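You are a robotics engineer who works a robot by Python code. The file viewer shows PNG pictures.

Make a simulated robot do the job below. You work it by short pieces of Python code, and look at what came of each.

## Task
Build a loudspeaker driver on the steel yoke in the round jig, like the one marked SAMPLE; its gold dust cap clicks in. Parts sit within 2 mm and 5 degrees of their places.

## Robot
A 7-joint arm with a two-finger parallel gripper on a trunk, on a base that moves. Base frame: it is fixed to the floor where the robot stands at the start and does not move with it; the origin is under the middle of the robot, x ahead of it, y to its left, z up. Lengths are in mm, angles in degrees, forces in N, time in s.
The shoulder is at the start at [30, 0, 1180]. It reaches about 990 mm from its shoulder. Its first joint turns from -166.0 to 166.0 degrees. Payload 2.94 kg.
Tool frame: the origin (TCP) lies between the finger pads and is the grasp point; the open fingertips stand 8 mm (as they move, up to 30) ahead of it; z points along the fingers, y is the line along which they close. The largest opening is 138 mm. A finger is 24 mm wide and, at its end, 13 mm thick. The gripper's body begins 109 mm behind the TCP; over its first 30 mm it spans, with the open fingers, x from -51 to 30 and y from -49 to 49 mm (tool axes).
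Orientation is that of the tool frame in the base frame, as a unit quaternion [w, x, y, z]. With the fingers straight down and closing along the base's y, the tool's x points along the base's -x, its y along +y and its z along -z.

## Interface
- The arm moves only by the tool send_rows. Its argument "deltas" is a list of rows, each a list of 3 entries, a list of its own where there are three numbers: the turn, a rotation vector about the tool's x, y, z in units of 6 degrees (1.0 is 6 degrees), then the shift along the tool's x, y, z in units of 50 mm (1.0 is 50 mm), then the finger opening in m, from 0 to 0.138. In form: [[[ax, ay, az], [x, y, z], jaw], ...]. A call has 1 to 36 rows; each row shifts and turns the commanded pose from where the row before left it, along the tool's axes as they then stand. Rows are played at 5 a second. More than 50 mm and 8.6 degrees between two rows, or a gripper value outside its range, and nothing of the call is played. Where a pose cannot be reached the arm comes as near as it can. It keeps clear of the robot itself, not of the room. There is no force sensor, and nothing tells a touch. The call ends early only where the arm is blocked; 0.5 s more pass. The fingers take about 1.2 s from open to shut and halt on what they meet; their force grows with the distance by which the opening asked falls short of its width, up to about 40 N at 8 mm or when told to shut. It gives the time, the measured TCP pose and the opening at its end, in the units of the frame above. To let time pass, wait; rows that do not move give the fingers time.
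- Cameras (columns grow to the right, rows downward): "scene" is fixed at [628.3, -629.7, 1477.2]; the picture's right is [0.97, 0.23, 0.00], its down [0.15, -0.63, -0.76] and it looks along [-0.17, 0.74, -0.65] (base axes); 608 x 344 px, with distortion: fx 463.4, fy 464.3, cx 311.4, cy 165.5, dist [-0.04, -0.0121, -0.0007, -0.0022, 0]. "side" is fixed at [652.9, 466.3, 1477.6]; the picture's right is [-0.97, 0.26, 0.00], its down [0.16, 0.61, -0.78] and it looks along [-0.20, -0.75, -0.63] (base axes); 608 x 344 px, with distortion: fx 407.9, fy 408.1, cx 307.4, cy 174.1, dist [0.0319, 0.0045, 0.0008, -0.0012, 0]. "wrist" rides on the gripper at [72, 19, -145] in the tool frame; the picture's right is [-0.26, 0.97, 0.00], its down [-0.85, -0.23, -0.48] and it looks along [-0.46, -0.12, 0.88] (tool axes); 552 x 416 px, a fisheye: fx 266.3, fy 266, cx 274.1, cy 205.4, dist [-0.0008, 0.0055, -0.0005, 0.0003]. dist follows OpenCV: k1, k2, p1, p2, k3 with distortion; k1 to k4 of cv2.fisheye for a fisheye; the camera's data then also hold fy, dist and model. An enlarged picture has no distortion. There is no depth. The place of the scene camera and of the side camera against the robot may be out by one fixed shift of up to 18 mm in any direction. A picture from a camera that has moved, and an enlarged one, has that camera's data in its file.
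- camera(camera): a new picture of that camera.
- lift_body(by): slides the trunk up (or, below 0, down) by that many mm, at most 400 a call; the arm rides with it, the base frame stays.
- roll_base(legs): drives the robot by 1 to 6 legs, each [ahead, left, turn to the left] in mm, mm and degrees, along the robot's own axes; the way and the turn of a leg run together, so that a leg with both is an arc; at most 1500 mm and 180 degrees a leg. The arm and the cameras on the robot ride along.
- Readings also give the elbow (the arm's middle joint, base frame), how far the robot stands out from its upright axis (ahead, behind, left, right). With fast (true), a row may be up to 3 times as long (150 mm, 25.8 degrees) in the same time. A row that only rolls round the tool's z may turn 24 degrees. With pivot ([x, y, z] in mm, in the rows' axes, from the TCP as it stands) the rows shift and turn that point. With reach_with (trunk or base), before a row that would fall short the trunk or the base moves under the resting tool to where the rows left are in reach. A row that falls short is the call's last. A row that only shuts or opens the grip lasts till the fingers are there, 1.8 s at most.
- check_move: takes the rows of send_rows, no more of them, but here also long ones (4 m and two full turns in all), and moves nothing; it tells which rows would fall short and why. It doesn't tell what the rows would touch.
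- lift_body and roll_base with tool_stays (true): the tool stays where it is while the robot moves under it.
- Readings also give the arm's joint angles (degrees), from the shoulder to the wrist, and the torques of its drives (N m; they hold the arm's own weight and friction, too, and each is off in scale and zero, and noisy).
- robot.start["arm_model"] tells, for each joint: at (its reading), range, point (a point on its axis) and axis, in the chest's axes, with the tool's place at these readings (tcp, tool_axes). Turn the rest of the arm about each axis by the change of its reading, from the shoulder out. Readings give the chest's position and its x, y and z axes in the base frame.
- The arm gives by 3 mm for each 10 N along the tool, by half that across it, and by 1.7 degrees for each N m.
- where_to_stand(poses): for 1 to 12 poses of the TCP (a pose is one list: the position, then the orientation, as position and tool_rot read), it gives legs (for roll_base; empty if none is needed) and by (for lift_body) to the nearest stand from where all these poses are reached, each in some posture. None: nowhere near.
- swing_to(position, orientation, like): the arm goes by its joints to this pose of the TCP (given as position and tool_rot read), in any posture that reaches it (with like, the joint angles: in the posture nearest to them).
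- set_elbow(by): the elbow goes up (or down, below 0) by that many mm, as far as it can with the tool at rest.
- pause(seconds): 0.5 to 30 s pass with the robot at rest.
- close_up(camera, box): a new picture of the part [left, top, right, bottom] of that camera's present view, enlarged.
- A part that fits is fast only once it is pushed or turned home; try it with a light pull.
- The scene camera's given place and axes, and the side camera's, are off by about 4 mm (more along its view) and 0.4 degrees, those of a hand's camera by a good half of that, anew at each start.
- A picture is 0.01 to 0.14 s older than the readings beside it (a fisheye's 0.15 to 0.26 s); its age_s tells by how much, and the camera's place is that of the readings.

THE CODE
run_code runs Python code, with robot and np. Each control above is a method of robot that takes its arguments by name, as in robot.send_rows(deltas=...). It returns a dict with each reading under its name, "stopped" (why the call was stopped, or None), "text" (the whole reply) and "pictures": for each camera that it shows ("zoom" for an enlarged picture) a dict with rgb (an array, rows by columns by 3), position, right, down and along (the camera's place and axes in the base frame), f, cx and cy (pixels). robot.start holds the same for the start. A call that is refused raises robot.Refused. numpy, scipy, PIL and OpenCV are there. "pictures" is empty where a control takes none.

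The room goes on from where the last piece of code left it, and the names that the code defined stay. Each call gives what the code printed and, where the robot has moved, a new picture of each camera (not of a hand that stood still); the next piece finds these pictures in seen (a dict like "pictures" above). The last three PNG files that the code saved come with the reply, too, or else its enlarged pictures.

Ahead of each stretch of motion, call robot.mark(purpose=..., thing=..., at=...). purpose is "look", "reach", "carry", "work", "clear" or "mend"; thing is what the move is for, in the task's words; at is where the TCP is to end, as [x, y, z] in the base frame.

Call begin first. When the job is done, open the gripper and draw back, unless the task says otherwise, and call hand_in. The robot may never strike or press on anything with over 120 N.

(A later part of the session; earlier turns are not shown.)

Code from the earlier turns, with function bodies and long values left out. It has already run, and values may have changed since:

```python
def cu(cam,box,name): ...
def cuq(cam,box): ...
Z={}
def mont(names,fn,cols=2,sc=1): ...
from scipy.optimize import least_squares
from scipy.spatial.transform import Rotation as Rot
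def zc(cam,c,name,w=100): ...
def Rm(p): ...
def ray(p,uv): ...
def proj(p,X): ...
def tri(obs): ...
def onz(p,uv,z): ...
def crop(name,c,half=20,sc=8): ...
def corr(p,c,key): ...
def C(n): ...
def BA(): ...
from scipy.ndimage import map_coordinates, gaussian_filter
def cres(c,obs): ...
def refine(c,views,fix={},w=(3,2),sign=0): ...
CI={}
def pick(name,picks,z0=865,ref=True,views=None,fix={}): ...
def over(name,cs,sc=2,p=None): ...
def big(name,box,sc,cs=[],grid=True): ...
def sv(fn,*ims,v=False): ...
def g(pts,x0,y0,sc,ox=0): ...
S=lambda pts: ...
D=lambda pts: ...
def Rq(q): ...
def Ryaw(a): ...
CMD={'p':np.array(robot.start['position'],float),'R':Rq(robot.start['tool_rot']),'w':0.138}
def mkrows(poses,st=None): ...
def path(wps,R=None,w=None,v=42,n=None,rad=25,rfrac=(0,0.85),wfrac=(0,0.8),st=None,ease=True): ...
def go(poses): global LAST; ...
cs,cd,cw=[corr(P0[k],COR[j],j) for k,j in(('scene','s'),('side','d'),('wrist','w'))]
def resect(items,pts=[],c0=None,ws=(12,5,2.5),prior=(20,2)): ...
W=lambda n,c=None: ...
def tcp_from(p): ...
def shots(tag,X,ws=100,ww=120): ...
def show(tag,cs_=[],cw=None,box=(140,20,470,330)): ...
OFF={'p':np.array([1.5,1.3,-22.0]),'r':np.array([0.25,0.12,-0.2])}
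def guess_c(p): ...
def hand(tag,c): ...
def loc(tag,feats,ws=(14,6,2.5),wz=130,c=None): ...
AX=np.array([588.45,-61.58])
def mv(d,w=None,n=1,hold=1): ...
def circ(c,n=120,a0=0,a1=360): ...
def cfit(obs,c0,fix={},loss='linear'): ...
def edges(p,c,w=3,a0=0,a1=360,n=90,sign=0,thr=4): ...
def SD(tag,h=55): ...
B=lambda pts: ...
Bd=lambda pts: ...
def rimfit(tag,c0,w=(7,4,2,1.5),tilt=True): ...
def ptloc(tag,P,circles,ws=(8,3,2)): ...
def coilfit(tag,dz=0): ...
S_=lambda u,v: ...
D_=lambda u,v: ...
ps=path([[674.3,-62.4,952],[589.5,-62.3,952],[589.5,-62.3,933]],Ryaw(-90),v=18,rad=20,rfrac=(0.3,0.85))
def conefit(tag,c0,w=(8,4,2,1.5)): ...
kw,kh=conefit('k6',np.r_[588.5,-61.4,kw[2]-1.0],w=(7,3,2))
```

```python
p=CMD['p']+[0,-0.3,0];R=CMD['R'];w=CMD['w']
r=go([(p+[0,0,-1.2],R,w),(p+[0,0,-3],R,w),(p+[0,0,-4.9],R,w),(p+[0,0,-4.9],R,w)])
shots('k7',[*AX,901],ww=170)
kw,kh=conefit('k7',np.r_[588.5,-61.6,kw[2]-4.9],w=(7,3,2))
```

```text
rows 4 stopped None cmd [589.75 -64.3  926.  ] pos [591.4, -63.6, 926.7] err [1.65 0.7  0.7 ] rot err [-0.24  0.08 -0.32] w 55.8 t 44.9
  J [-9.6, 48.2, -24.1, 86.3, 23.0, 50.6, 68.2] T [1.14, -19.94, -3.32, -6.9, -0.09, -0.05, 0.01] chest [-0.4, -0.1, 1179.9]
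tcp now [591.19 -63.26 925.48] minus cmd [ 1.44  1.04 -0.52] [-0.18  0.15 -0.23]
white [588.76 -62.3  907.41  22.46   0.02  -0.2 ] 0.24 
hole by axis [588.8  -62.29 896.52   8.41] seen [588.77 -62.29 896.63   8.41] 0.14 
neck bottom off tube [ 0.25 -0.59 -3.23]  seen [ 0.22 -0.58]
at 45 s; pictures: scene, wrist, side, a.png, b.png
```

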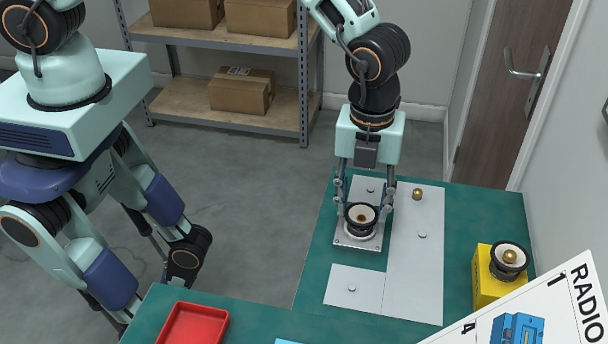

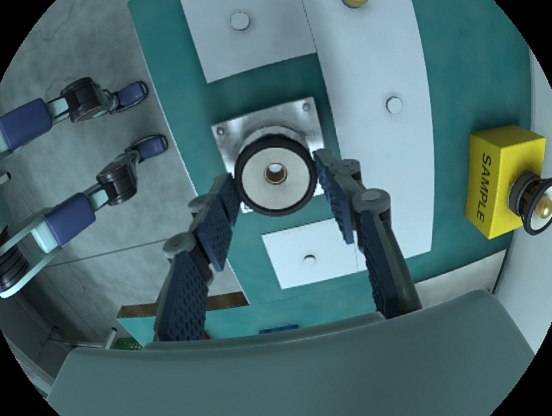

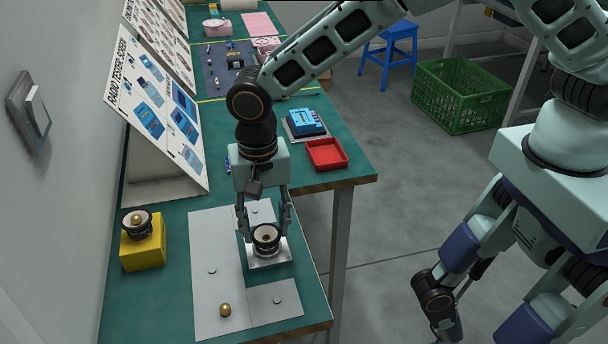

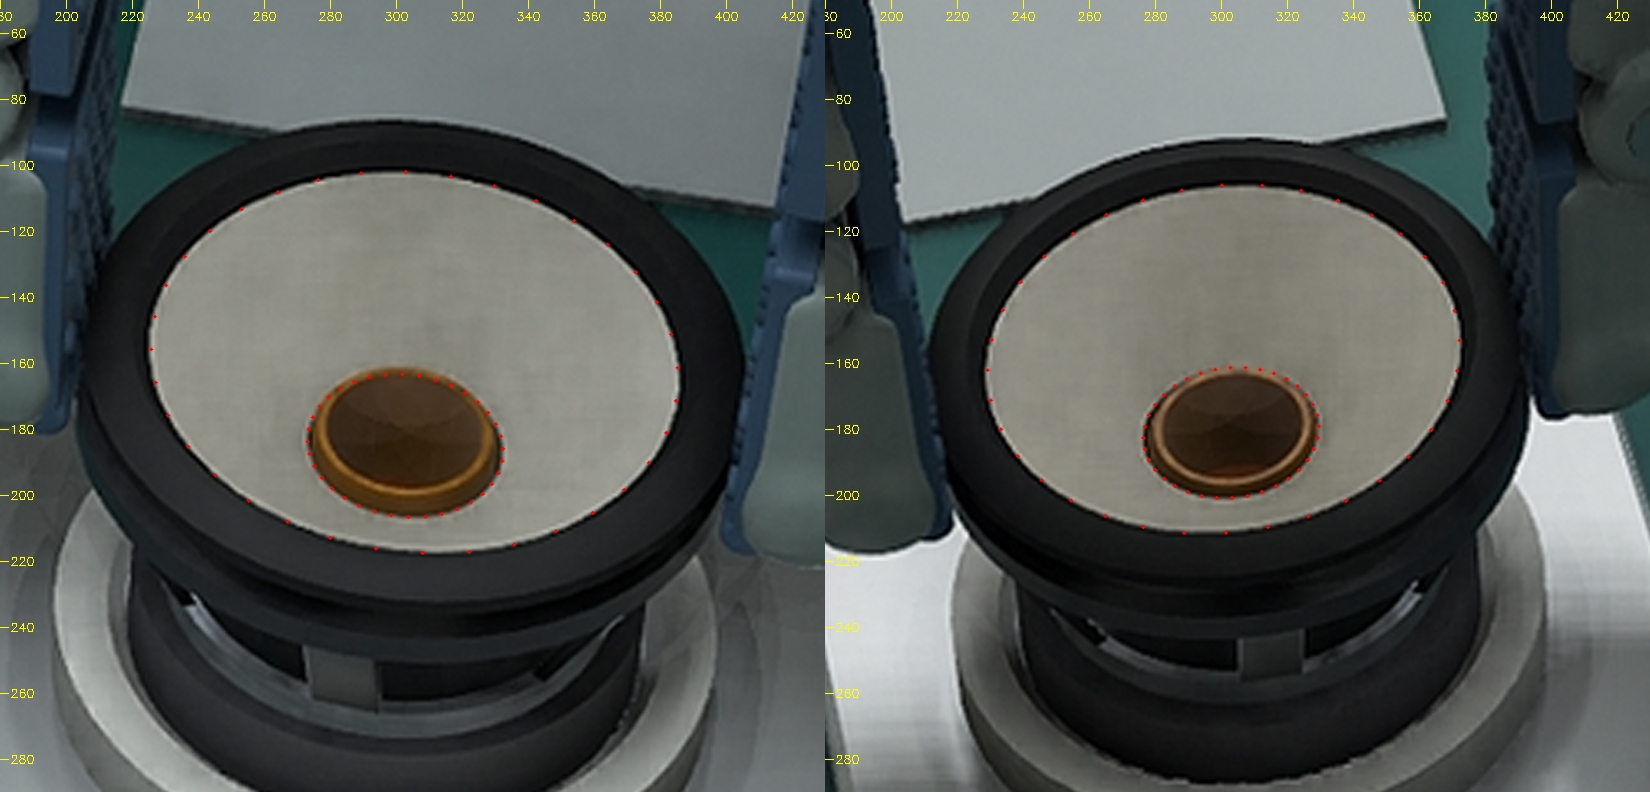

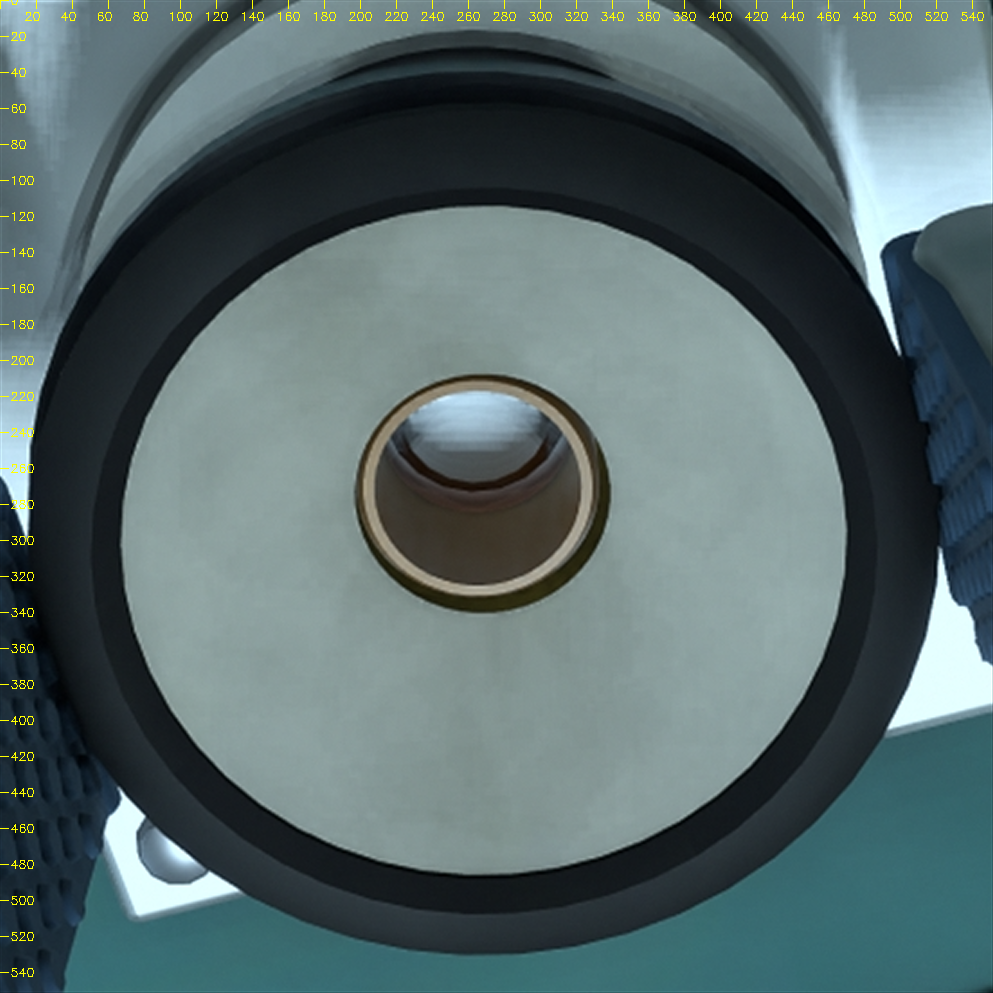

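```python
p=CMD['p']+[0,0.2,-0.7];R=CMD['R']
robot.mark(purpose='clear',thing='cone',at=list(map(float,p+[0,0,18])))
r=go([(p,R,CMD['w']),(p,R,0.064),(p+[0,0,7],R,0.064),(p+[0,0,18],R,0.064)])
shots('k8',[*AX,899],ww=170)
kw,kh=conefit('k8',np.r_[588.6,-61.9,903.9],w=(5,3,2))
fo,e=refine(CI['F'],['s_k8','d_k8'],w=(3,2,1.5),sign=1); print('former in',fo,e); CI['F']=fo; CI['Kw']=kw[:4].copy()
# the cap's profile, from its outline in both fixed cameras
zc('scene',proj(cs,[683.2,54,868])[0],'s_cap',60);zc('side',proj(cd,[683.2,54,868])[0],'d_cap',60)
cs_=[[683.25,53.95,z,9.5] for z in(864,872)]
sv('c.png',big('s_cap',(220,80,390,260),4.5,cs_),big('d_cap',(220,80,390,260),4.5,cs_))
```

```text
rows 4 stopped None cmd [589.75 -64.1  943.3 ] pos [589.2, -62.9, 945.0] err [-0.55  1.2   1.7 ] rot err [-0.24  0.08 -0.32] w 64.6 t 46.3
  J [-10.6, 46.5, -25.6, 86.2, 23.1, 52.5, 68.2] T [0.33, -20.05, -3.84, -6.94, -0.06, 0.09, 0.13] chest [-0.7, -0.2, 1179.4]
tcp now [590.82 -62.6  942.45] minus cmd [ 1.07  1.5  -0.85] [-0.04  0.01 -0.17]
white [588.68 -62.24 904.    22.46  -0.02  -0.18] 0.24 
hole by axis [588.71 -62.24 893.11   8.41] seen [588.68 -62.23 893.14   8.41] 0.1 
neck bottom off tube [ 0.16 -0.54 -6.64]  seen [ 0.13 -0.53]
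former in [588.68 -61.89 898.02   6.77] 0.1288913161032888
at 46 s; pictures: scene, wrist, side, a.png, b.png, c.png
```

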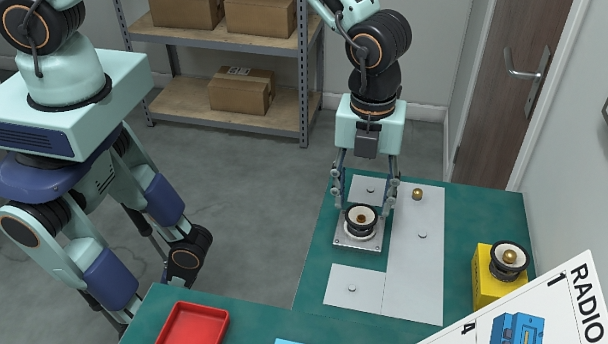

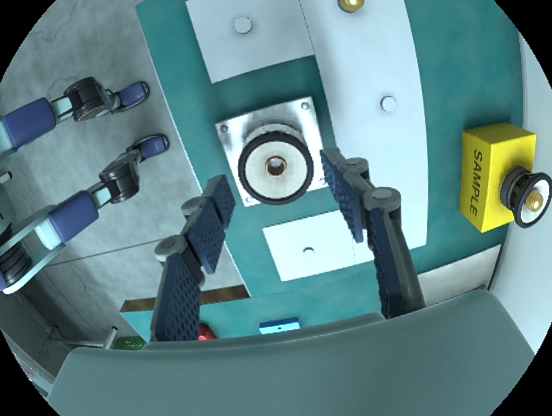

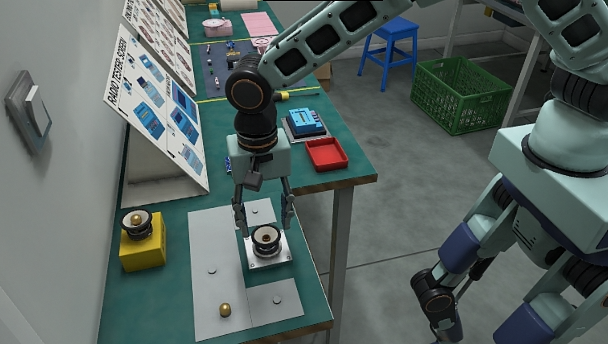

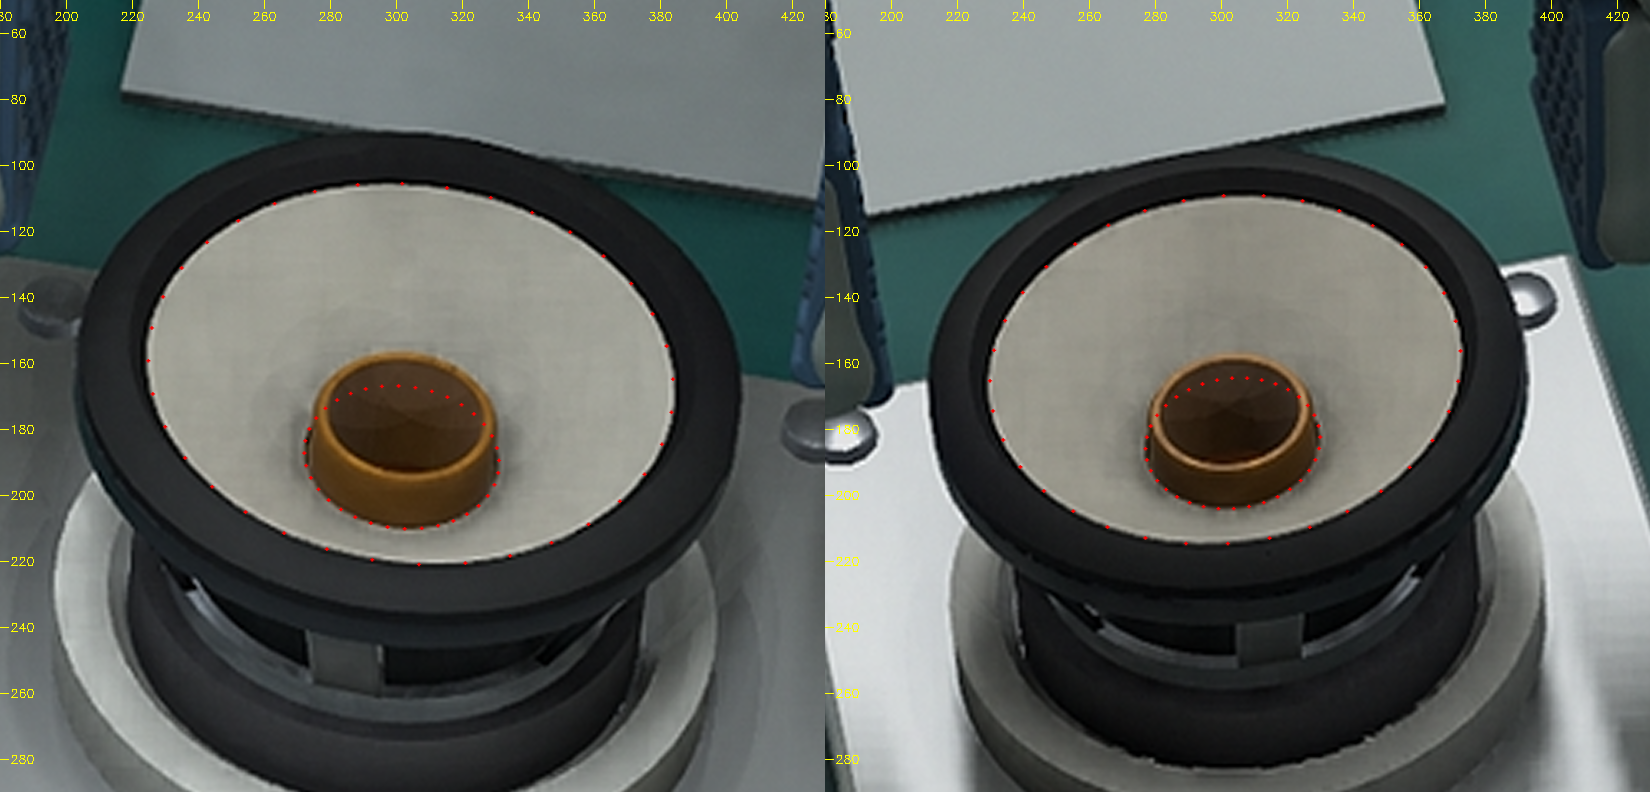

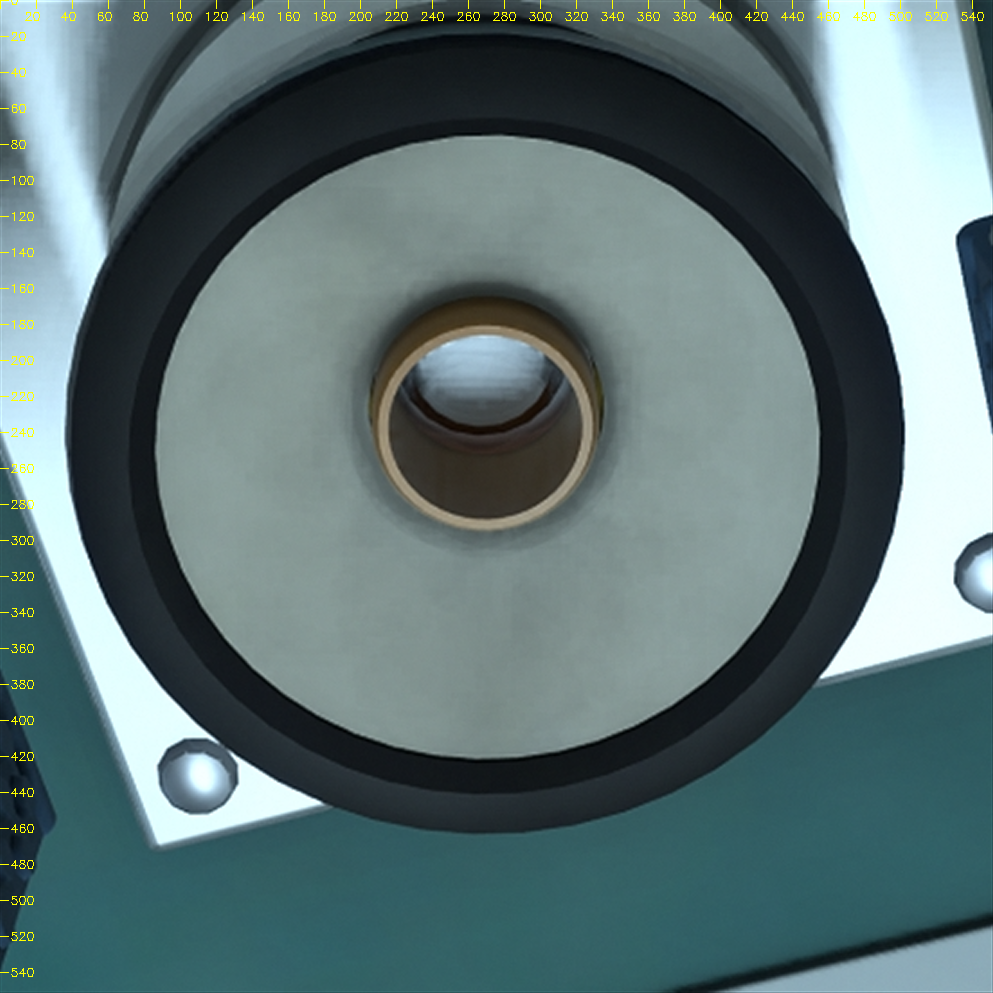

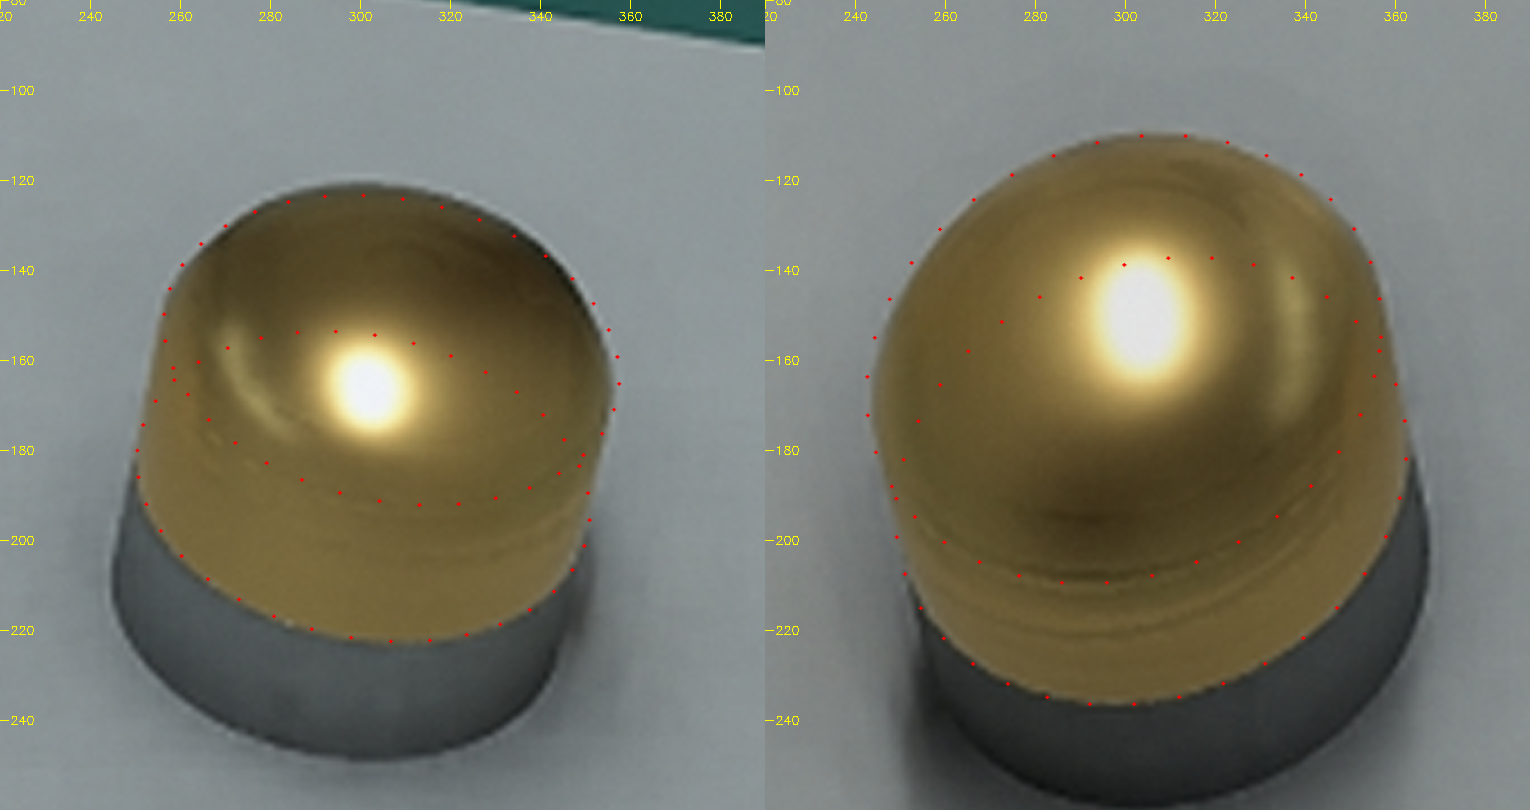

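```python
def goldmask(p):
    im=gaussian_filter(p['rgb'].astype(float),(0.7,0.7,0)); return (im[...,0]-im[...,2])/(im.sum(2)+30)
def silpts(p,X,thr=0.03):
    m=goldmask(p); u=proj(p,X)[0]; out=[]
    for a in np.radians(np.arange(0,360,5)):
        s=np.arange(5,90,0.25); xy=u+s[:,None]*np.array([np.cos(a),np.sin(a)])
        v=map_coordinates(m,[xy[:,1],xy[:,0]],order=1); k=np.where(v>thr)[0]
        if len(k): out.append(xy[k[-1]])
    return np.array(out)
from scipy.spatial import ConvexHull
def capmodel(x,kind,base):
    cx,cy,z1,h=x[:4]; P=[circ([cx,cy,base,9.5],90)]
    for t in np.linspace(0,1,25):
        if kind=='sph':
            Rr=(9.5**2+h*h)/(2*h); a0=np.arcsin(min(1,9.5/Rr)); a=a0*(1-t); P.append(circ([cx,cy,z1+h-Rr*(1-np.cos(a)),Rr*np.sin(a)],90))
        else: P.append(circ([cx,cy,z1+h*np.sin(t*np.pi/2),9.5*np.cos(t*np.pi/2)],90))
    return np.vstack(P)
def hullres(p,P,pts):
    H=ConvexHull(proj(p,P)); return (pts@H.equations[:,:2].T+H.equations[:,2]).max(1)
obs=[(C(n),silpts(C(n),[683.25,53.95,870])) for n in('s_cap','d_cap')]
for kind in('sph','ell'):
    s=least_squares(lambda x:np.concatenate([hullres(p,capmodel(x,kind,x[4]),q) for p,q in obs]),[683.25,53.95,871,5,864],loss='cauchy',diff_step=None,jac='3-point'); print(kind,s.x,s.cost)
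print('ridge',refine([588.68,-62.24,905.8,24.3],[('s_k8',20,160),('d_k8',200,340),('d_k8',20,160)],fix={0:588.68,1:-62.24},w=(2,1.5)))
c=ptloc('k8',[],[('w_k8','Kw'),('w_k8','F'),('w_k8','jig_o',50,130)],ws=(12,5,2))
wz=W('w_k8_z',c)
for z in(905,905.5,906,906.5):
    print(z,[round(float(np.hypot(*(onz(wz,np.array(uv)/1.8,z)[:2]-kw[:2]))),2) for uv in((490,118),(490,793),(129,445),(846,440))])
```

```text
sph [683.15  53.87 871.43   6.25 863.65] 11.469597253555389
ell [683.15  53.89 870.63   6.06 863.65] 7.100639886012354
ridge (array([588.68, -62.24, 906.19,  24.14]), np.float64(0.13608307490019944))
resect [-4.64  2.36  4.55 -0.55 -0.1   0.23] med 0.12
tip60 centre [588.48 -61.84 918.85] minus cmd [ -1.27   2.26 -24.45] rot [ 0.41 -0.09 -0.  ]
905 [23.71, 24.7, 24.22, 24.27]
905.5 [23.83, 24.45, 24.17, 24.22]
906 [23.95, 24.19, 24.12, 24.17]
906.5 [24.08, 23.94, 24.08, 24.11]
at 46 s; pictures: none, as the robot has not moved
```

```python
robot.mark(purpose='reach',thing='gold dust cap',at=[682.2,52.8,891.3])
ps=path([[600,-50,953],[682.2,52.8,948],[682.2,52.8,909]],w=0.027,v=22,rad=28,wfrac=(0.1,0.7))
r=go(ps+[ps[-1]]*2)
OFF['p']=np.array([1,1,-22.3]); OFF['r']=np.array([0.2,0.1,-0.2])
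shots('g1',[683.2,53.9,874],ww=130)
CI['cap_b']=np.array([683.15,53.9,863.7,9.5]); CI['stand_b']=np.array([683.2,53.93,856.9,9.5])
show('g1',['cap_b'],guess_c(Z['wf_g1']))
```

```text
rows 13 stopped None cmd [682.2  52.8 909. ] pos [683.1, 53.5, 908.1] err [ 0.9  0.7 -0.9] rot err [-0.08  0.08 -0.16] w 27.3 t 48.9
  J [-15.7, 63.7, -23.7, 57.4, 23.8, 63.2, 83.5] T [0.5, -24.64, -2.84, -7.0, 0.06, -0.05, 0.02] chest [-0.5, -0.2, 1179.4]
tcp now [682.87  54.87 906.57] minus cmd [ 0.67  2.07 -2.43] [-0.05  0.32  0.11]
at 49 s; pictures: scene, wrist, side, a.png, b.png
```

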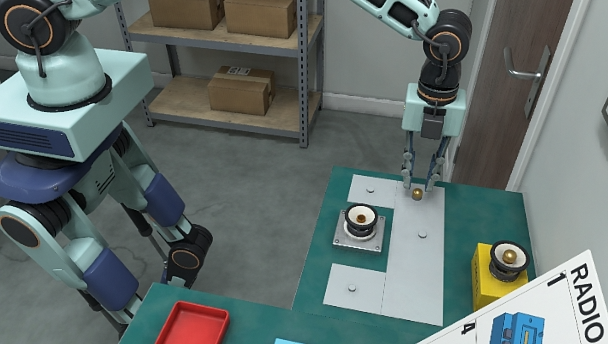

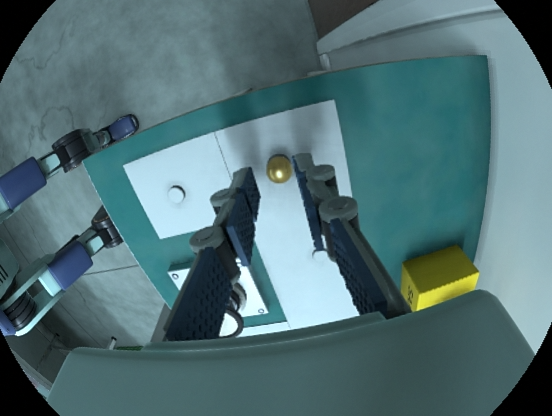

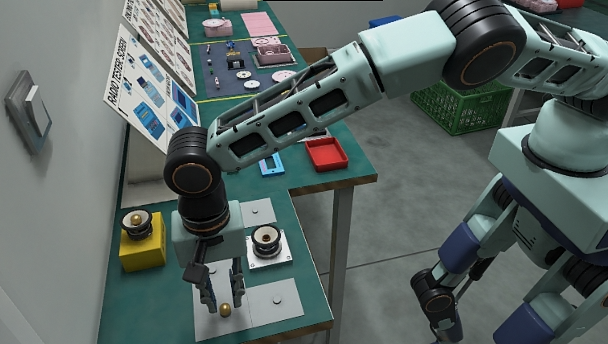

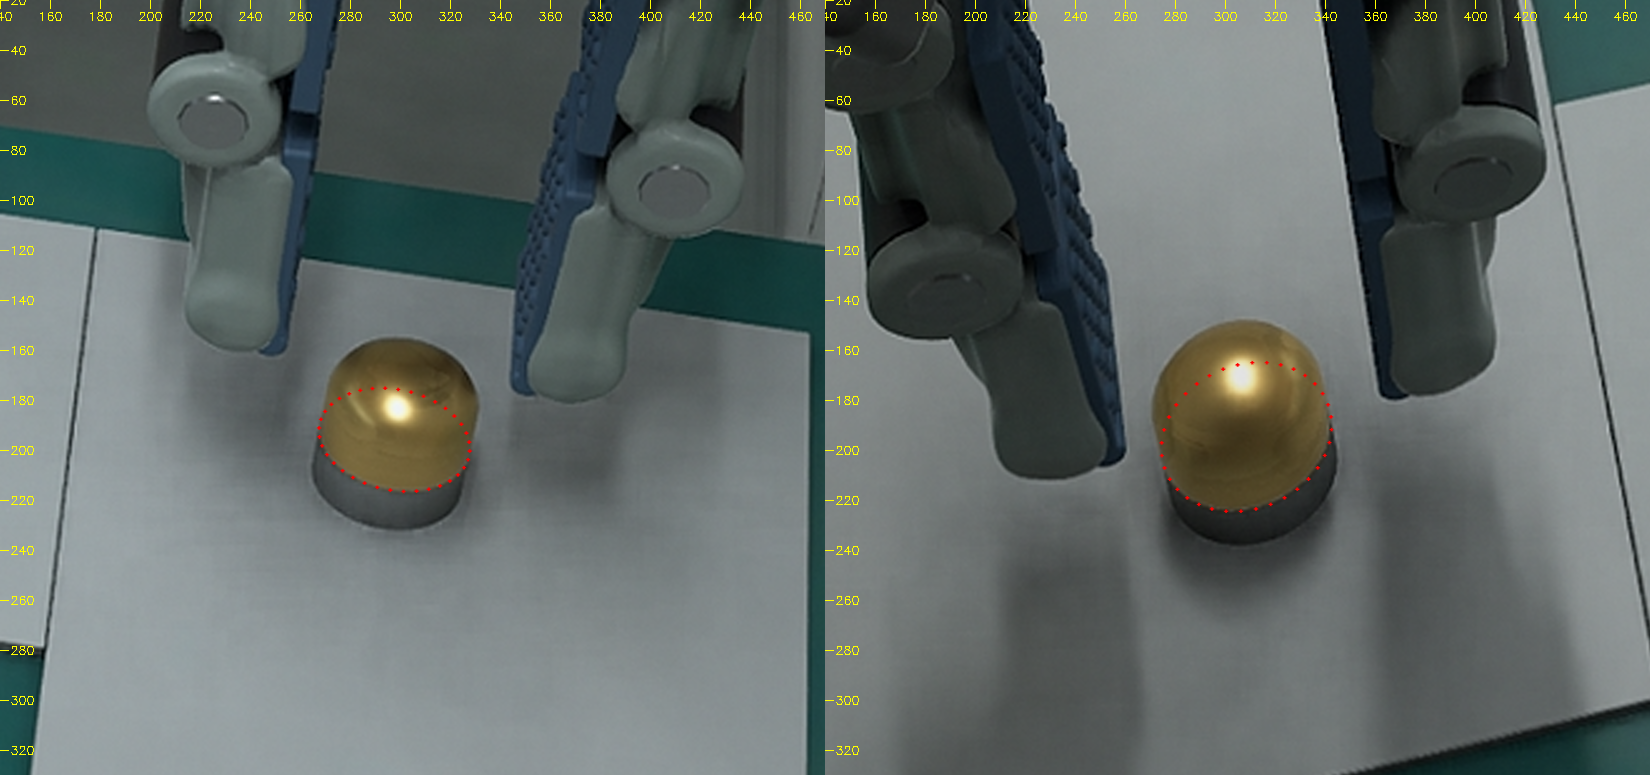

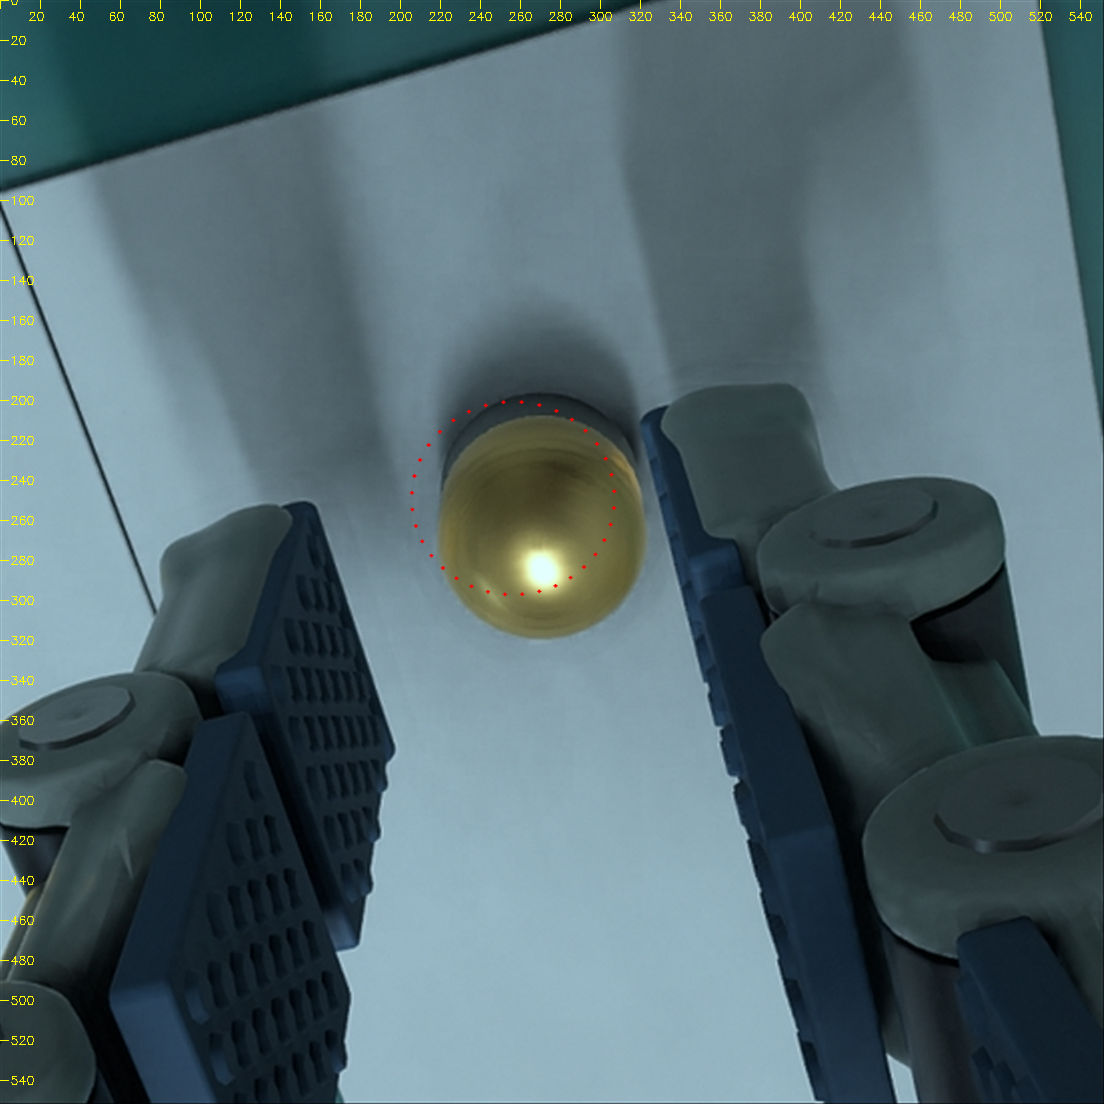

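```python
def tips(tag,sL,sR,dL,dR,w=None,box=(140,20,2.5,825)):
    x0,y0,sc,ox=box
    O=[('s',g([sL],x0,y0,sc)[0],(-1,-1)),('s',g([sR],x0,y0,sc)[0],(1,-1)),('d',g([dL],x0,y0,sc,ox)[0],(1,1)),('d',g([dR],x0,y0,sc,ox)[0],(-1,1))]
    f=lambda x:np.concatenate([proj(C(k+'_'+tag),x[:3]+np.array([a*x[3],b*12,0]))[0]-uv for k,uv,(a,b) in O])
    s=least_squares(f,np.r_[CMD['p']-[0,0,23],10.]); print('tips',s.x,'res',s.fun.round(1),'minus cmd',s.x[:3]-CMD['p']); return s.x
tp=tips('g1',(287,354),(511,393),(1125,464),(1380,398))
zc('wrist',(165,185),'w_g1_mat',130);zc('wrist',(320,110),'w_g1_mat2',130)
c=guess_c(Z['wf_g1'])
for n,X in(('w_g1_mat',[553,93.3,856.7]),('w_g1_mat',[553.3,13.6,856.7]),('w_g1_mat2',[735.9,94,856.7])): print(proj(W(n,c),X))
sv('a.png',*[big(Z[n],(0,0,552,552),1.4) for n in('w_g1_mat','w_g1_mat2')])
```

```text
tips [681.27  55.54 884.38  13.9 ] res [-0.3  0.9  0.4 -0.9 -0.1 -1.5  0.2  1.5] minus cmd [ -0.93   2.74 -24.62]
[[118.55 204.51]]
[[284.91 476.54]]
[[294.15 253.37]]
at 49 s; pictures: a.png
```

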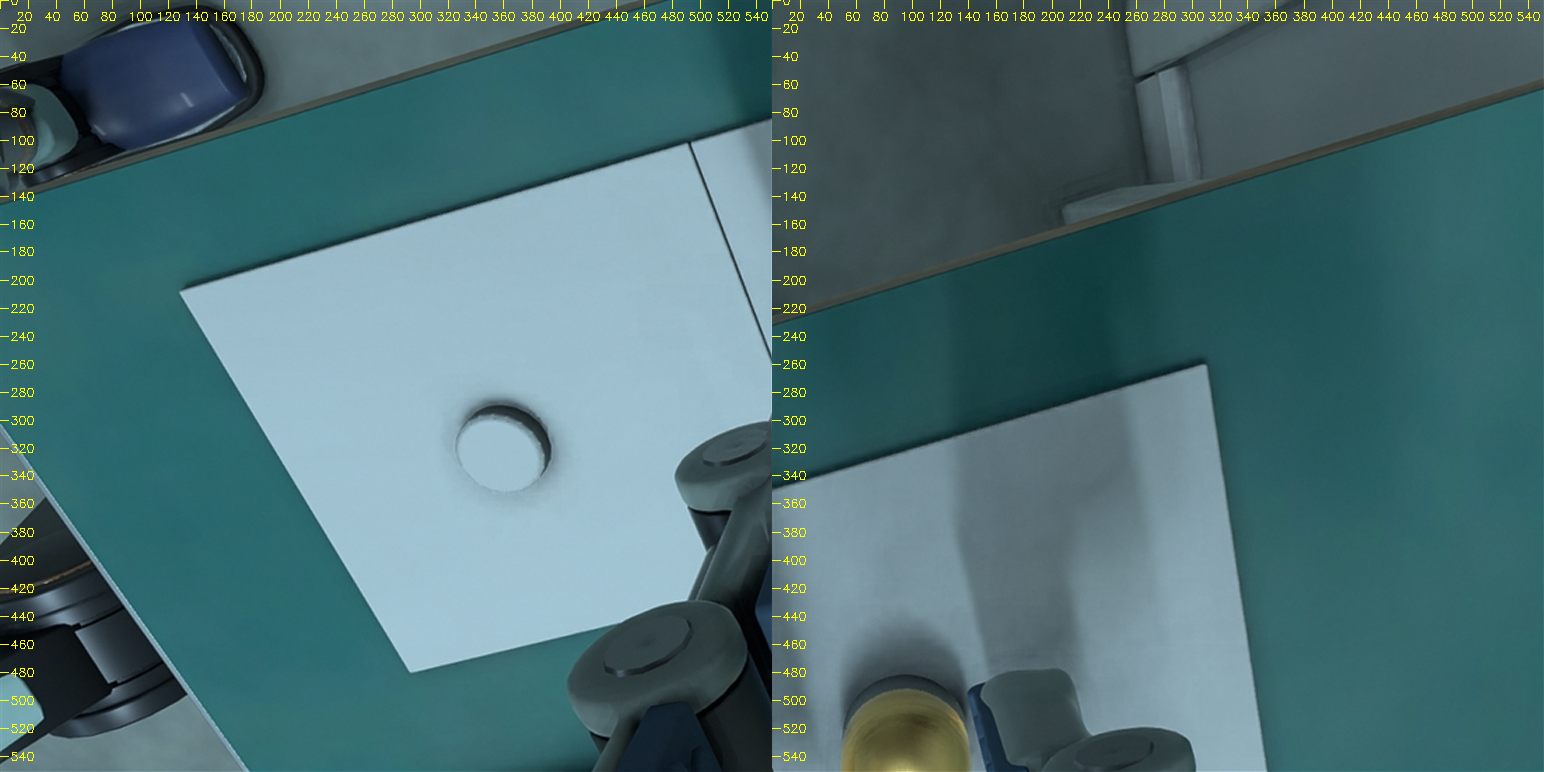

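```python
p=CMD['p']+[1.6,-1.5,0];R=CMD['R'];w=CMD['w']
r=go([(p+[0,0,-5],R,w),(p+[0,0,-12],R,w),(p+[0,0,-16.6],R,w),(p+[0,0,-16.6],R,w),(p+[0,0,-16.6],R,w)])
shots('g2',[683.2,53.9,870],ww=130)
show('g2',['cap_b',[683.15,53.9,870.7,9.5]],guess_c(Z['wf_g2']))
```

```text
rows 5 stopped None cmd [683.8  51.3 892.4] pos [685.8, 50.8, 892.3] err [ 2.  -0.5 -0.1] rot err [-0.08  0.08 -0.16] w 27.3 t 50.1
  J [-15.2, 65.5, -23.4, 56.5, 24.0, 62.2, 83.4] T [0.49, -24.47, -3.27, -7.07, -0.01, -0.01, 0.04] chest [-0.6, -0.2, 1179.4]
tcp now [684.75  51.84 891.01] minus cmd [ 0.95  0.54 -1.39] [-0.06  0.1   0.12]
at 50 s; pictures: scene, wrist, side, a.png, b.png
```

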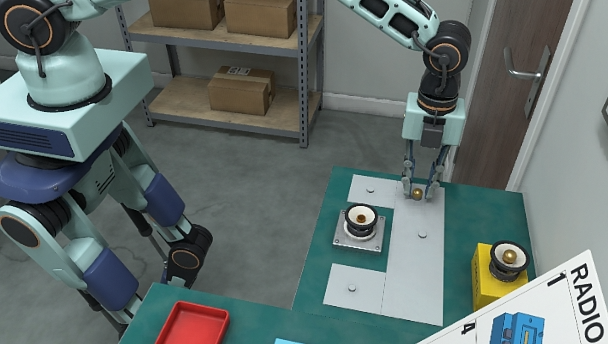

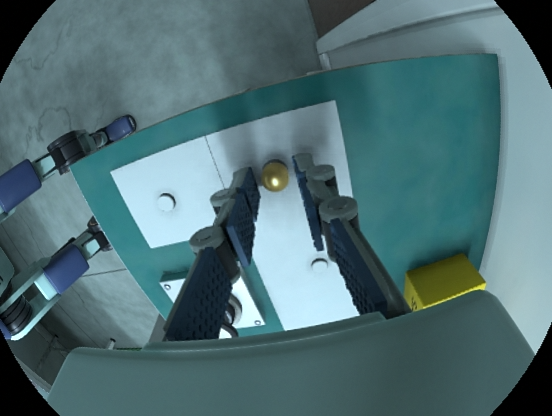

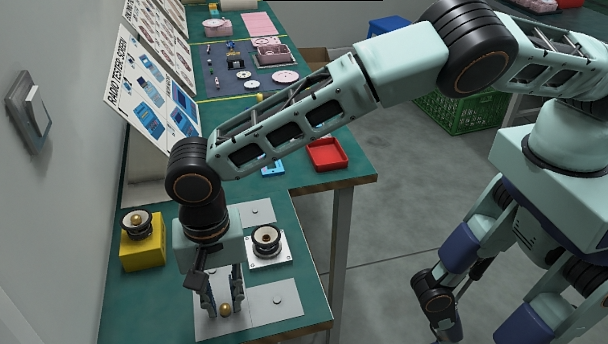

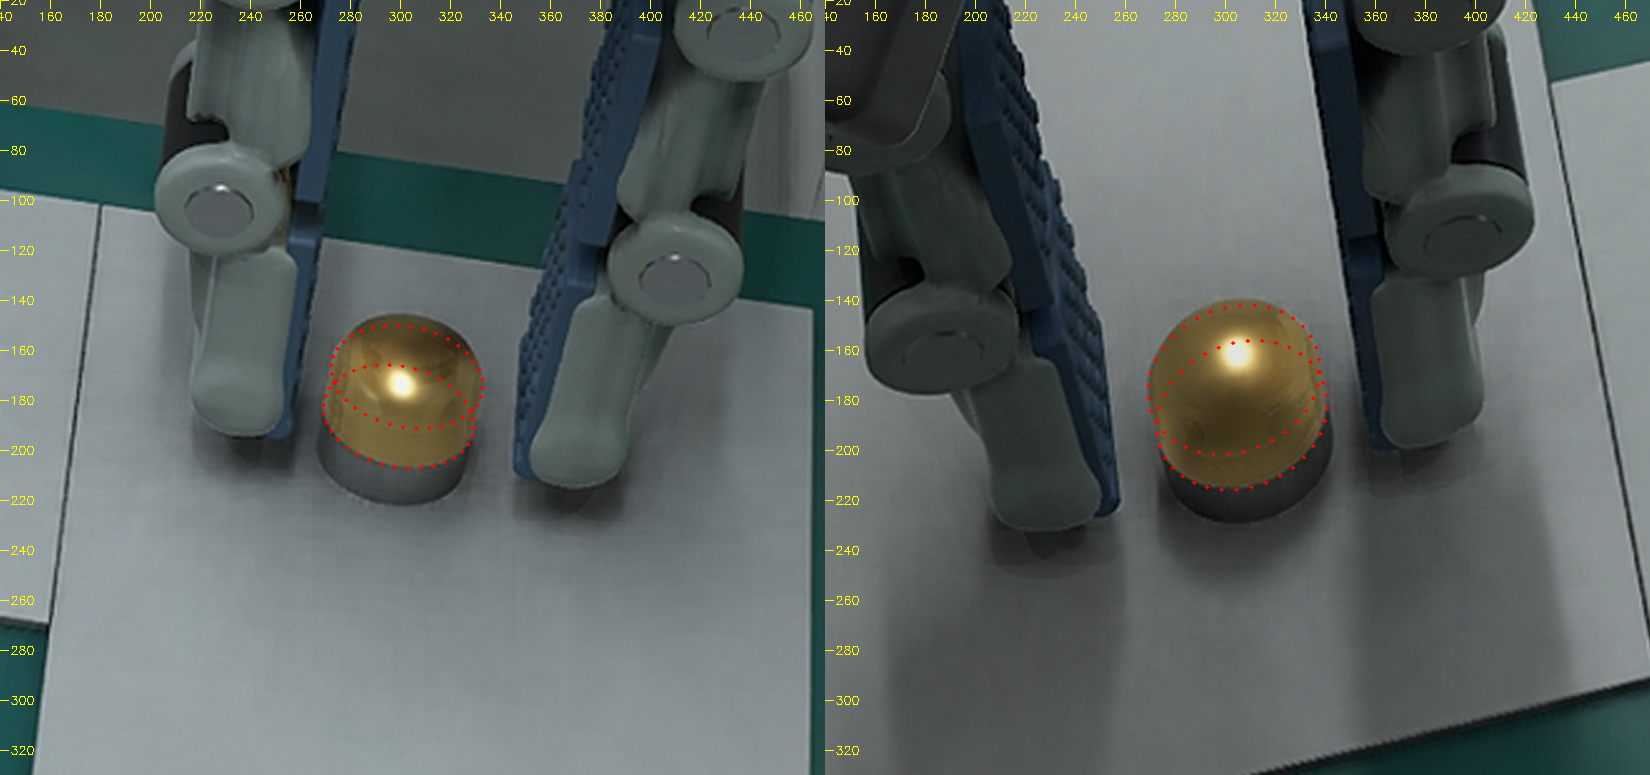

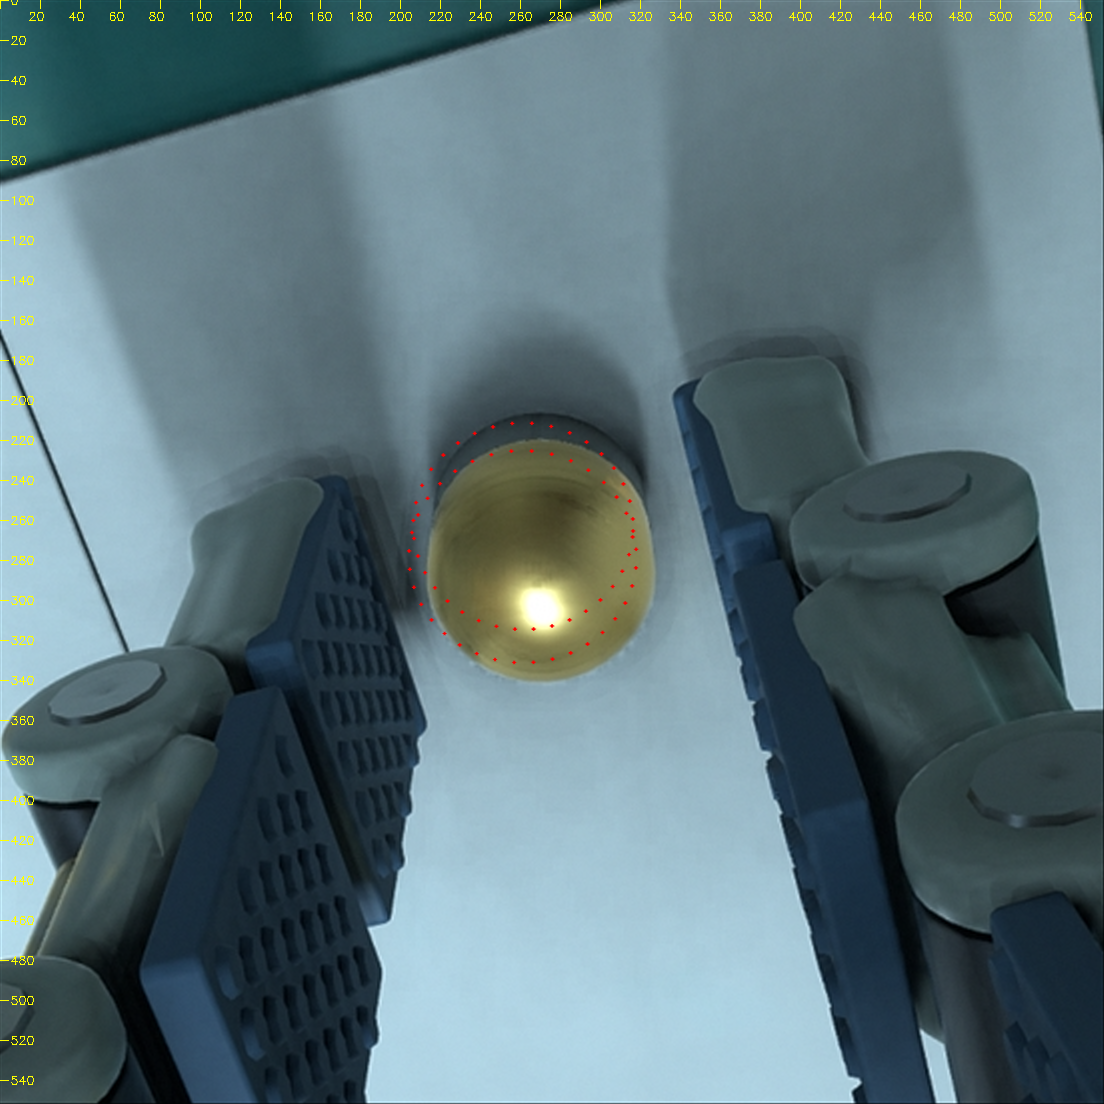

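```python
tp=tips('g2',(291,437),(514,477),(1120,514),(1370,449))
```

```text
tips [683.51  53.54 868.22  13.9 ] res [-0.4  1.1 -0.3 -1.1 -0.7 -1.3  0.1  1.4] minus cmd [ -0.29   2.24 -24.18]
at 50 s; pictures: none, as the robot has not moved
```

```python
p=CMD['p'].copy();R=CMD['R']
r=go([(p,R,0.0145)])
robot.mark(purpose='carry',thing='gold dust cap into the coil tube',at=[589.3,-64,931])
r=go([(p+[0,0,3],R,0.0145),(p+[0,0,9],R,0.0145),(p+[0,0,18],R,0.0145),(p+[0,0,30],R,0.0145)])
shots('g3',[683.2,53.9,885],ww=130)
show('g3',[],guess_c(Z['wf_g3']))
```

```text
rows 1 stopped None cmd [683.8  51.3 892.4] pos [685.8, 50.9, 892.3] err [ 2.  -0.4 -0.1] rot err [-0.08  0.08 -0.16] w 19.1 t 50.9
  J [-15.2, 65.5, -23.4, 56.5, 24.0, 62.2, 83.4] T [0.93, -24.1, -3.12, -7.31, -0.01, 0.08, 0.05] chest [-0.5, -0.2, 1179.4]
rows 4 stopped None cmd [683.8  51.3 922.4] pos [684.4, 51.0, 923.0] err [ 0.6 -0.3  0.6] rot err [-0.08  0.08 -0.16] w 19.1 t 52.2
  J [-15.5, 62.7, -23.8, 56.8, 23.3, 64.7, 83.6] T [1.33, -23.44, -3.46, -7.57, -0.05, 0.15, 0.12] chest [-0.5, -0.2, 1179.4]
tcp now [684.07  52.04 920.83] minus cmd [ 0.27  0.74 -1.57] [-0.08  0.12  0.01]
at 52 s; pictures: scene, wrist, side, a.png, b.png
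```

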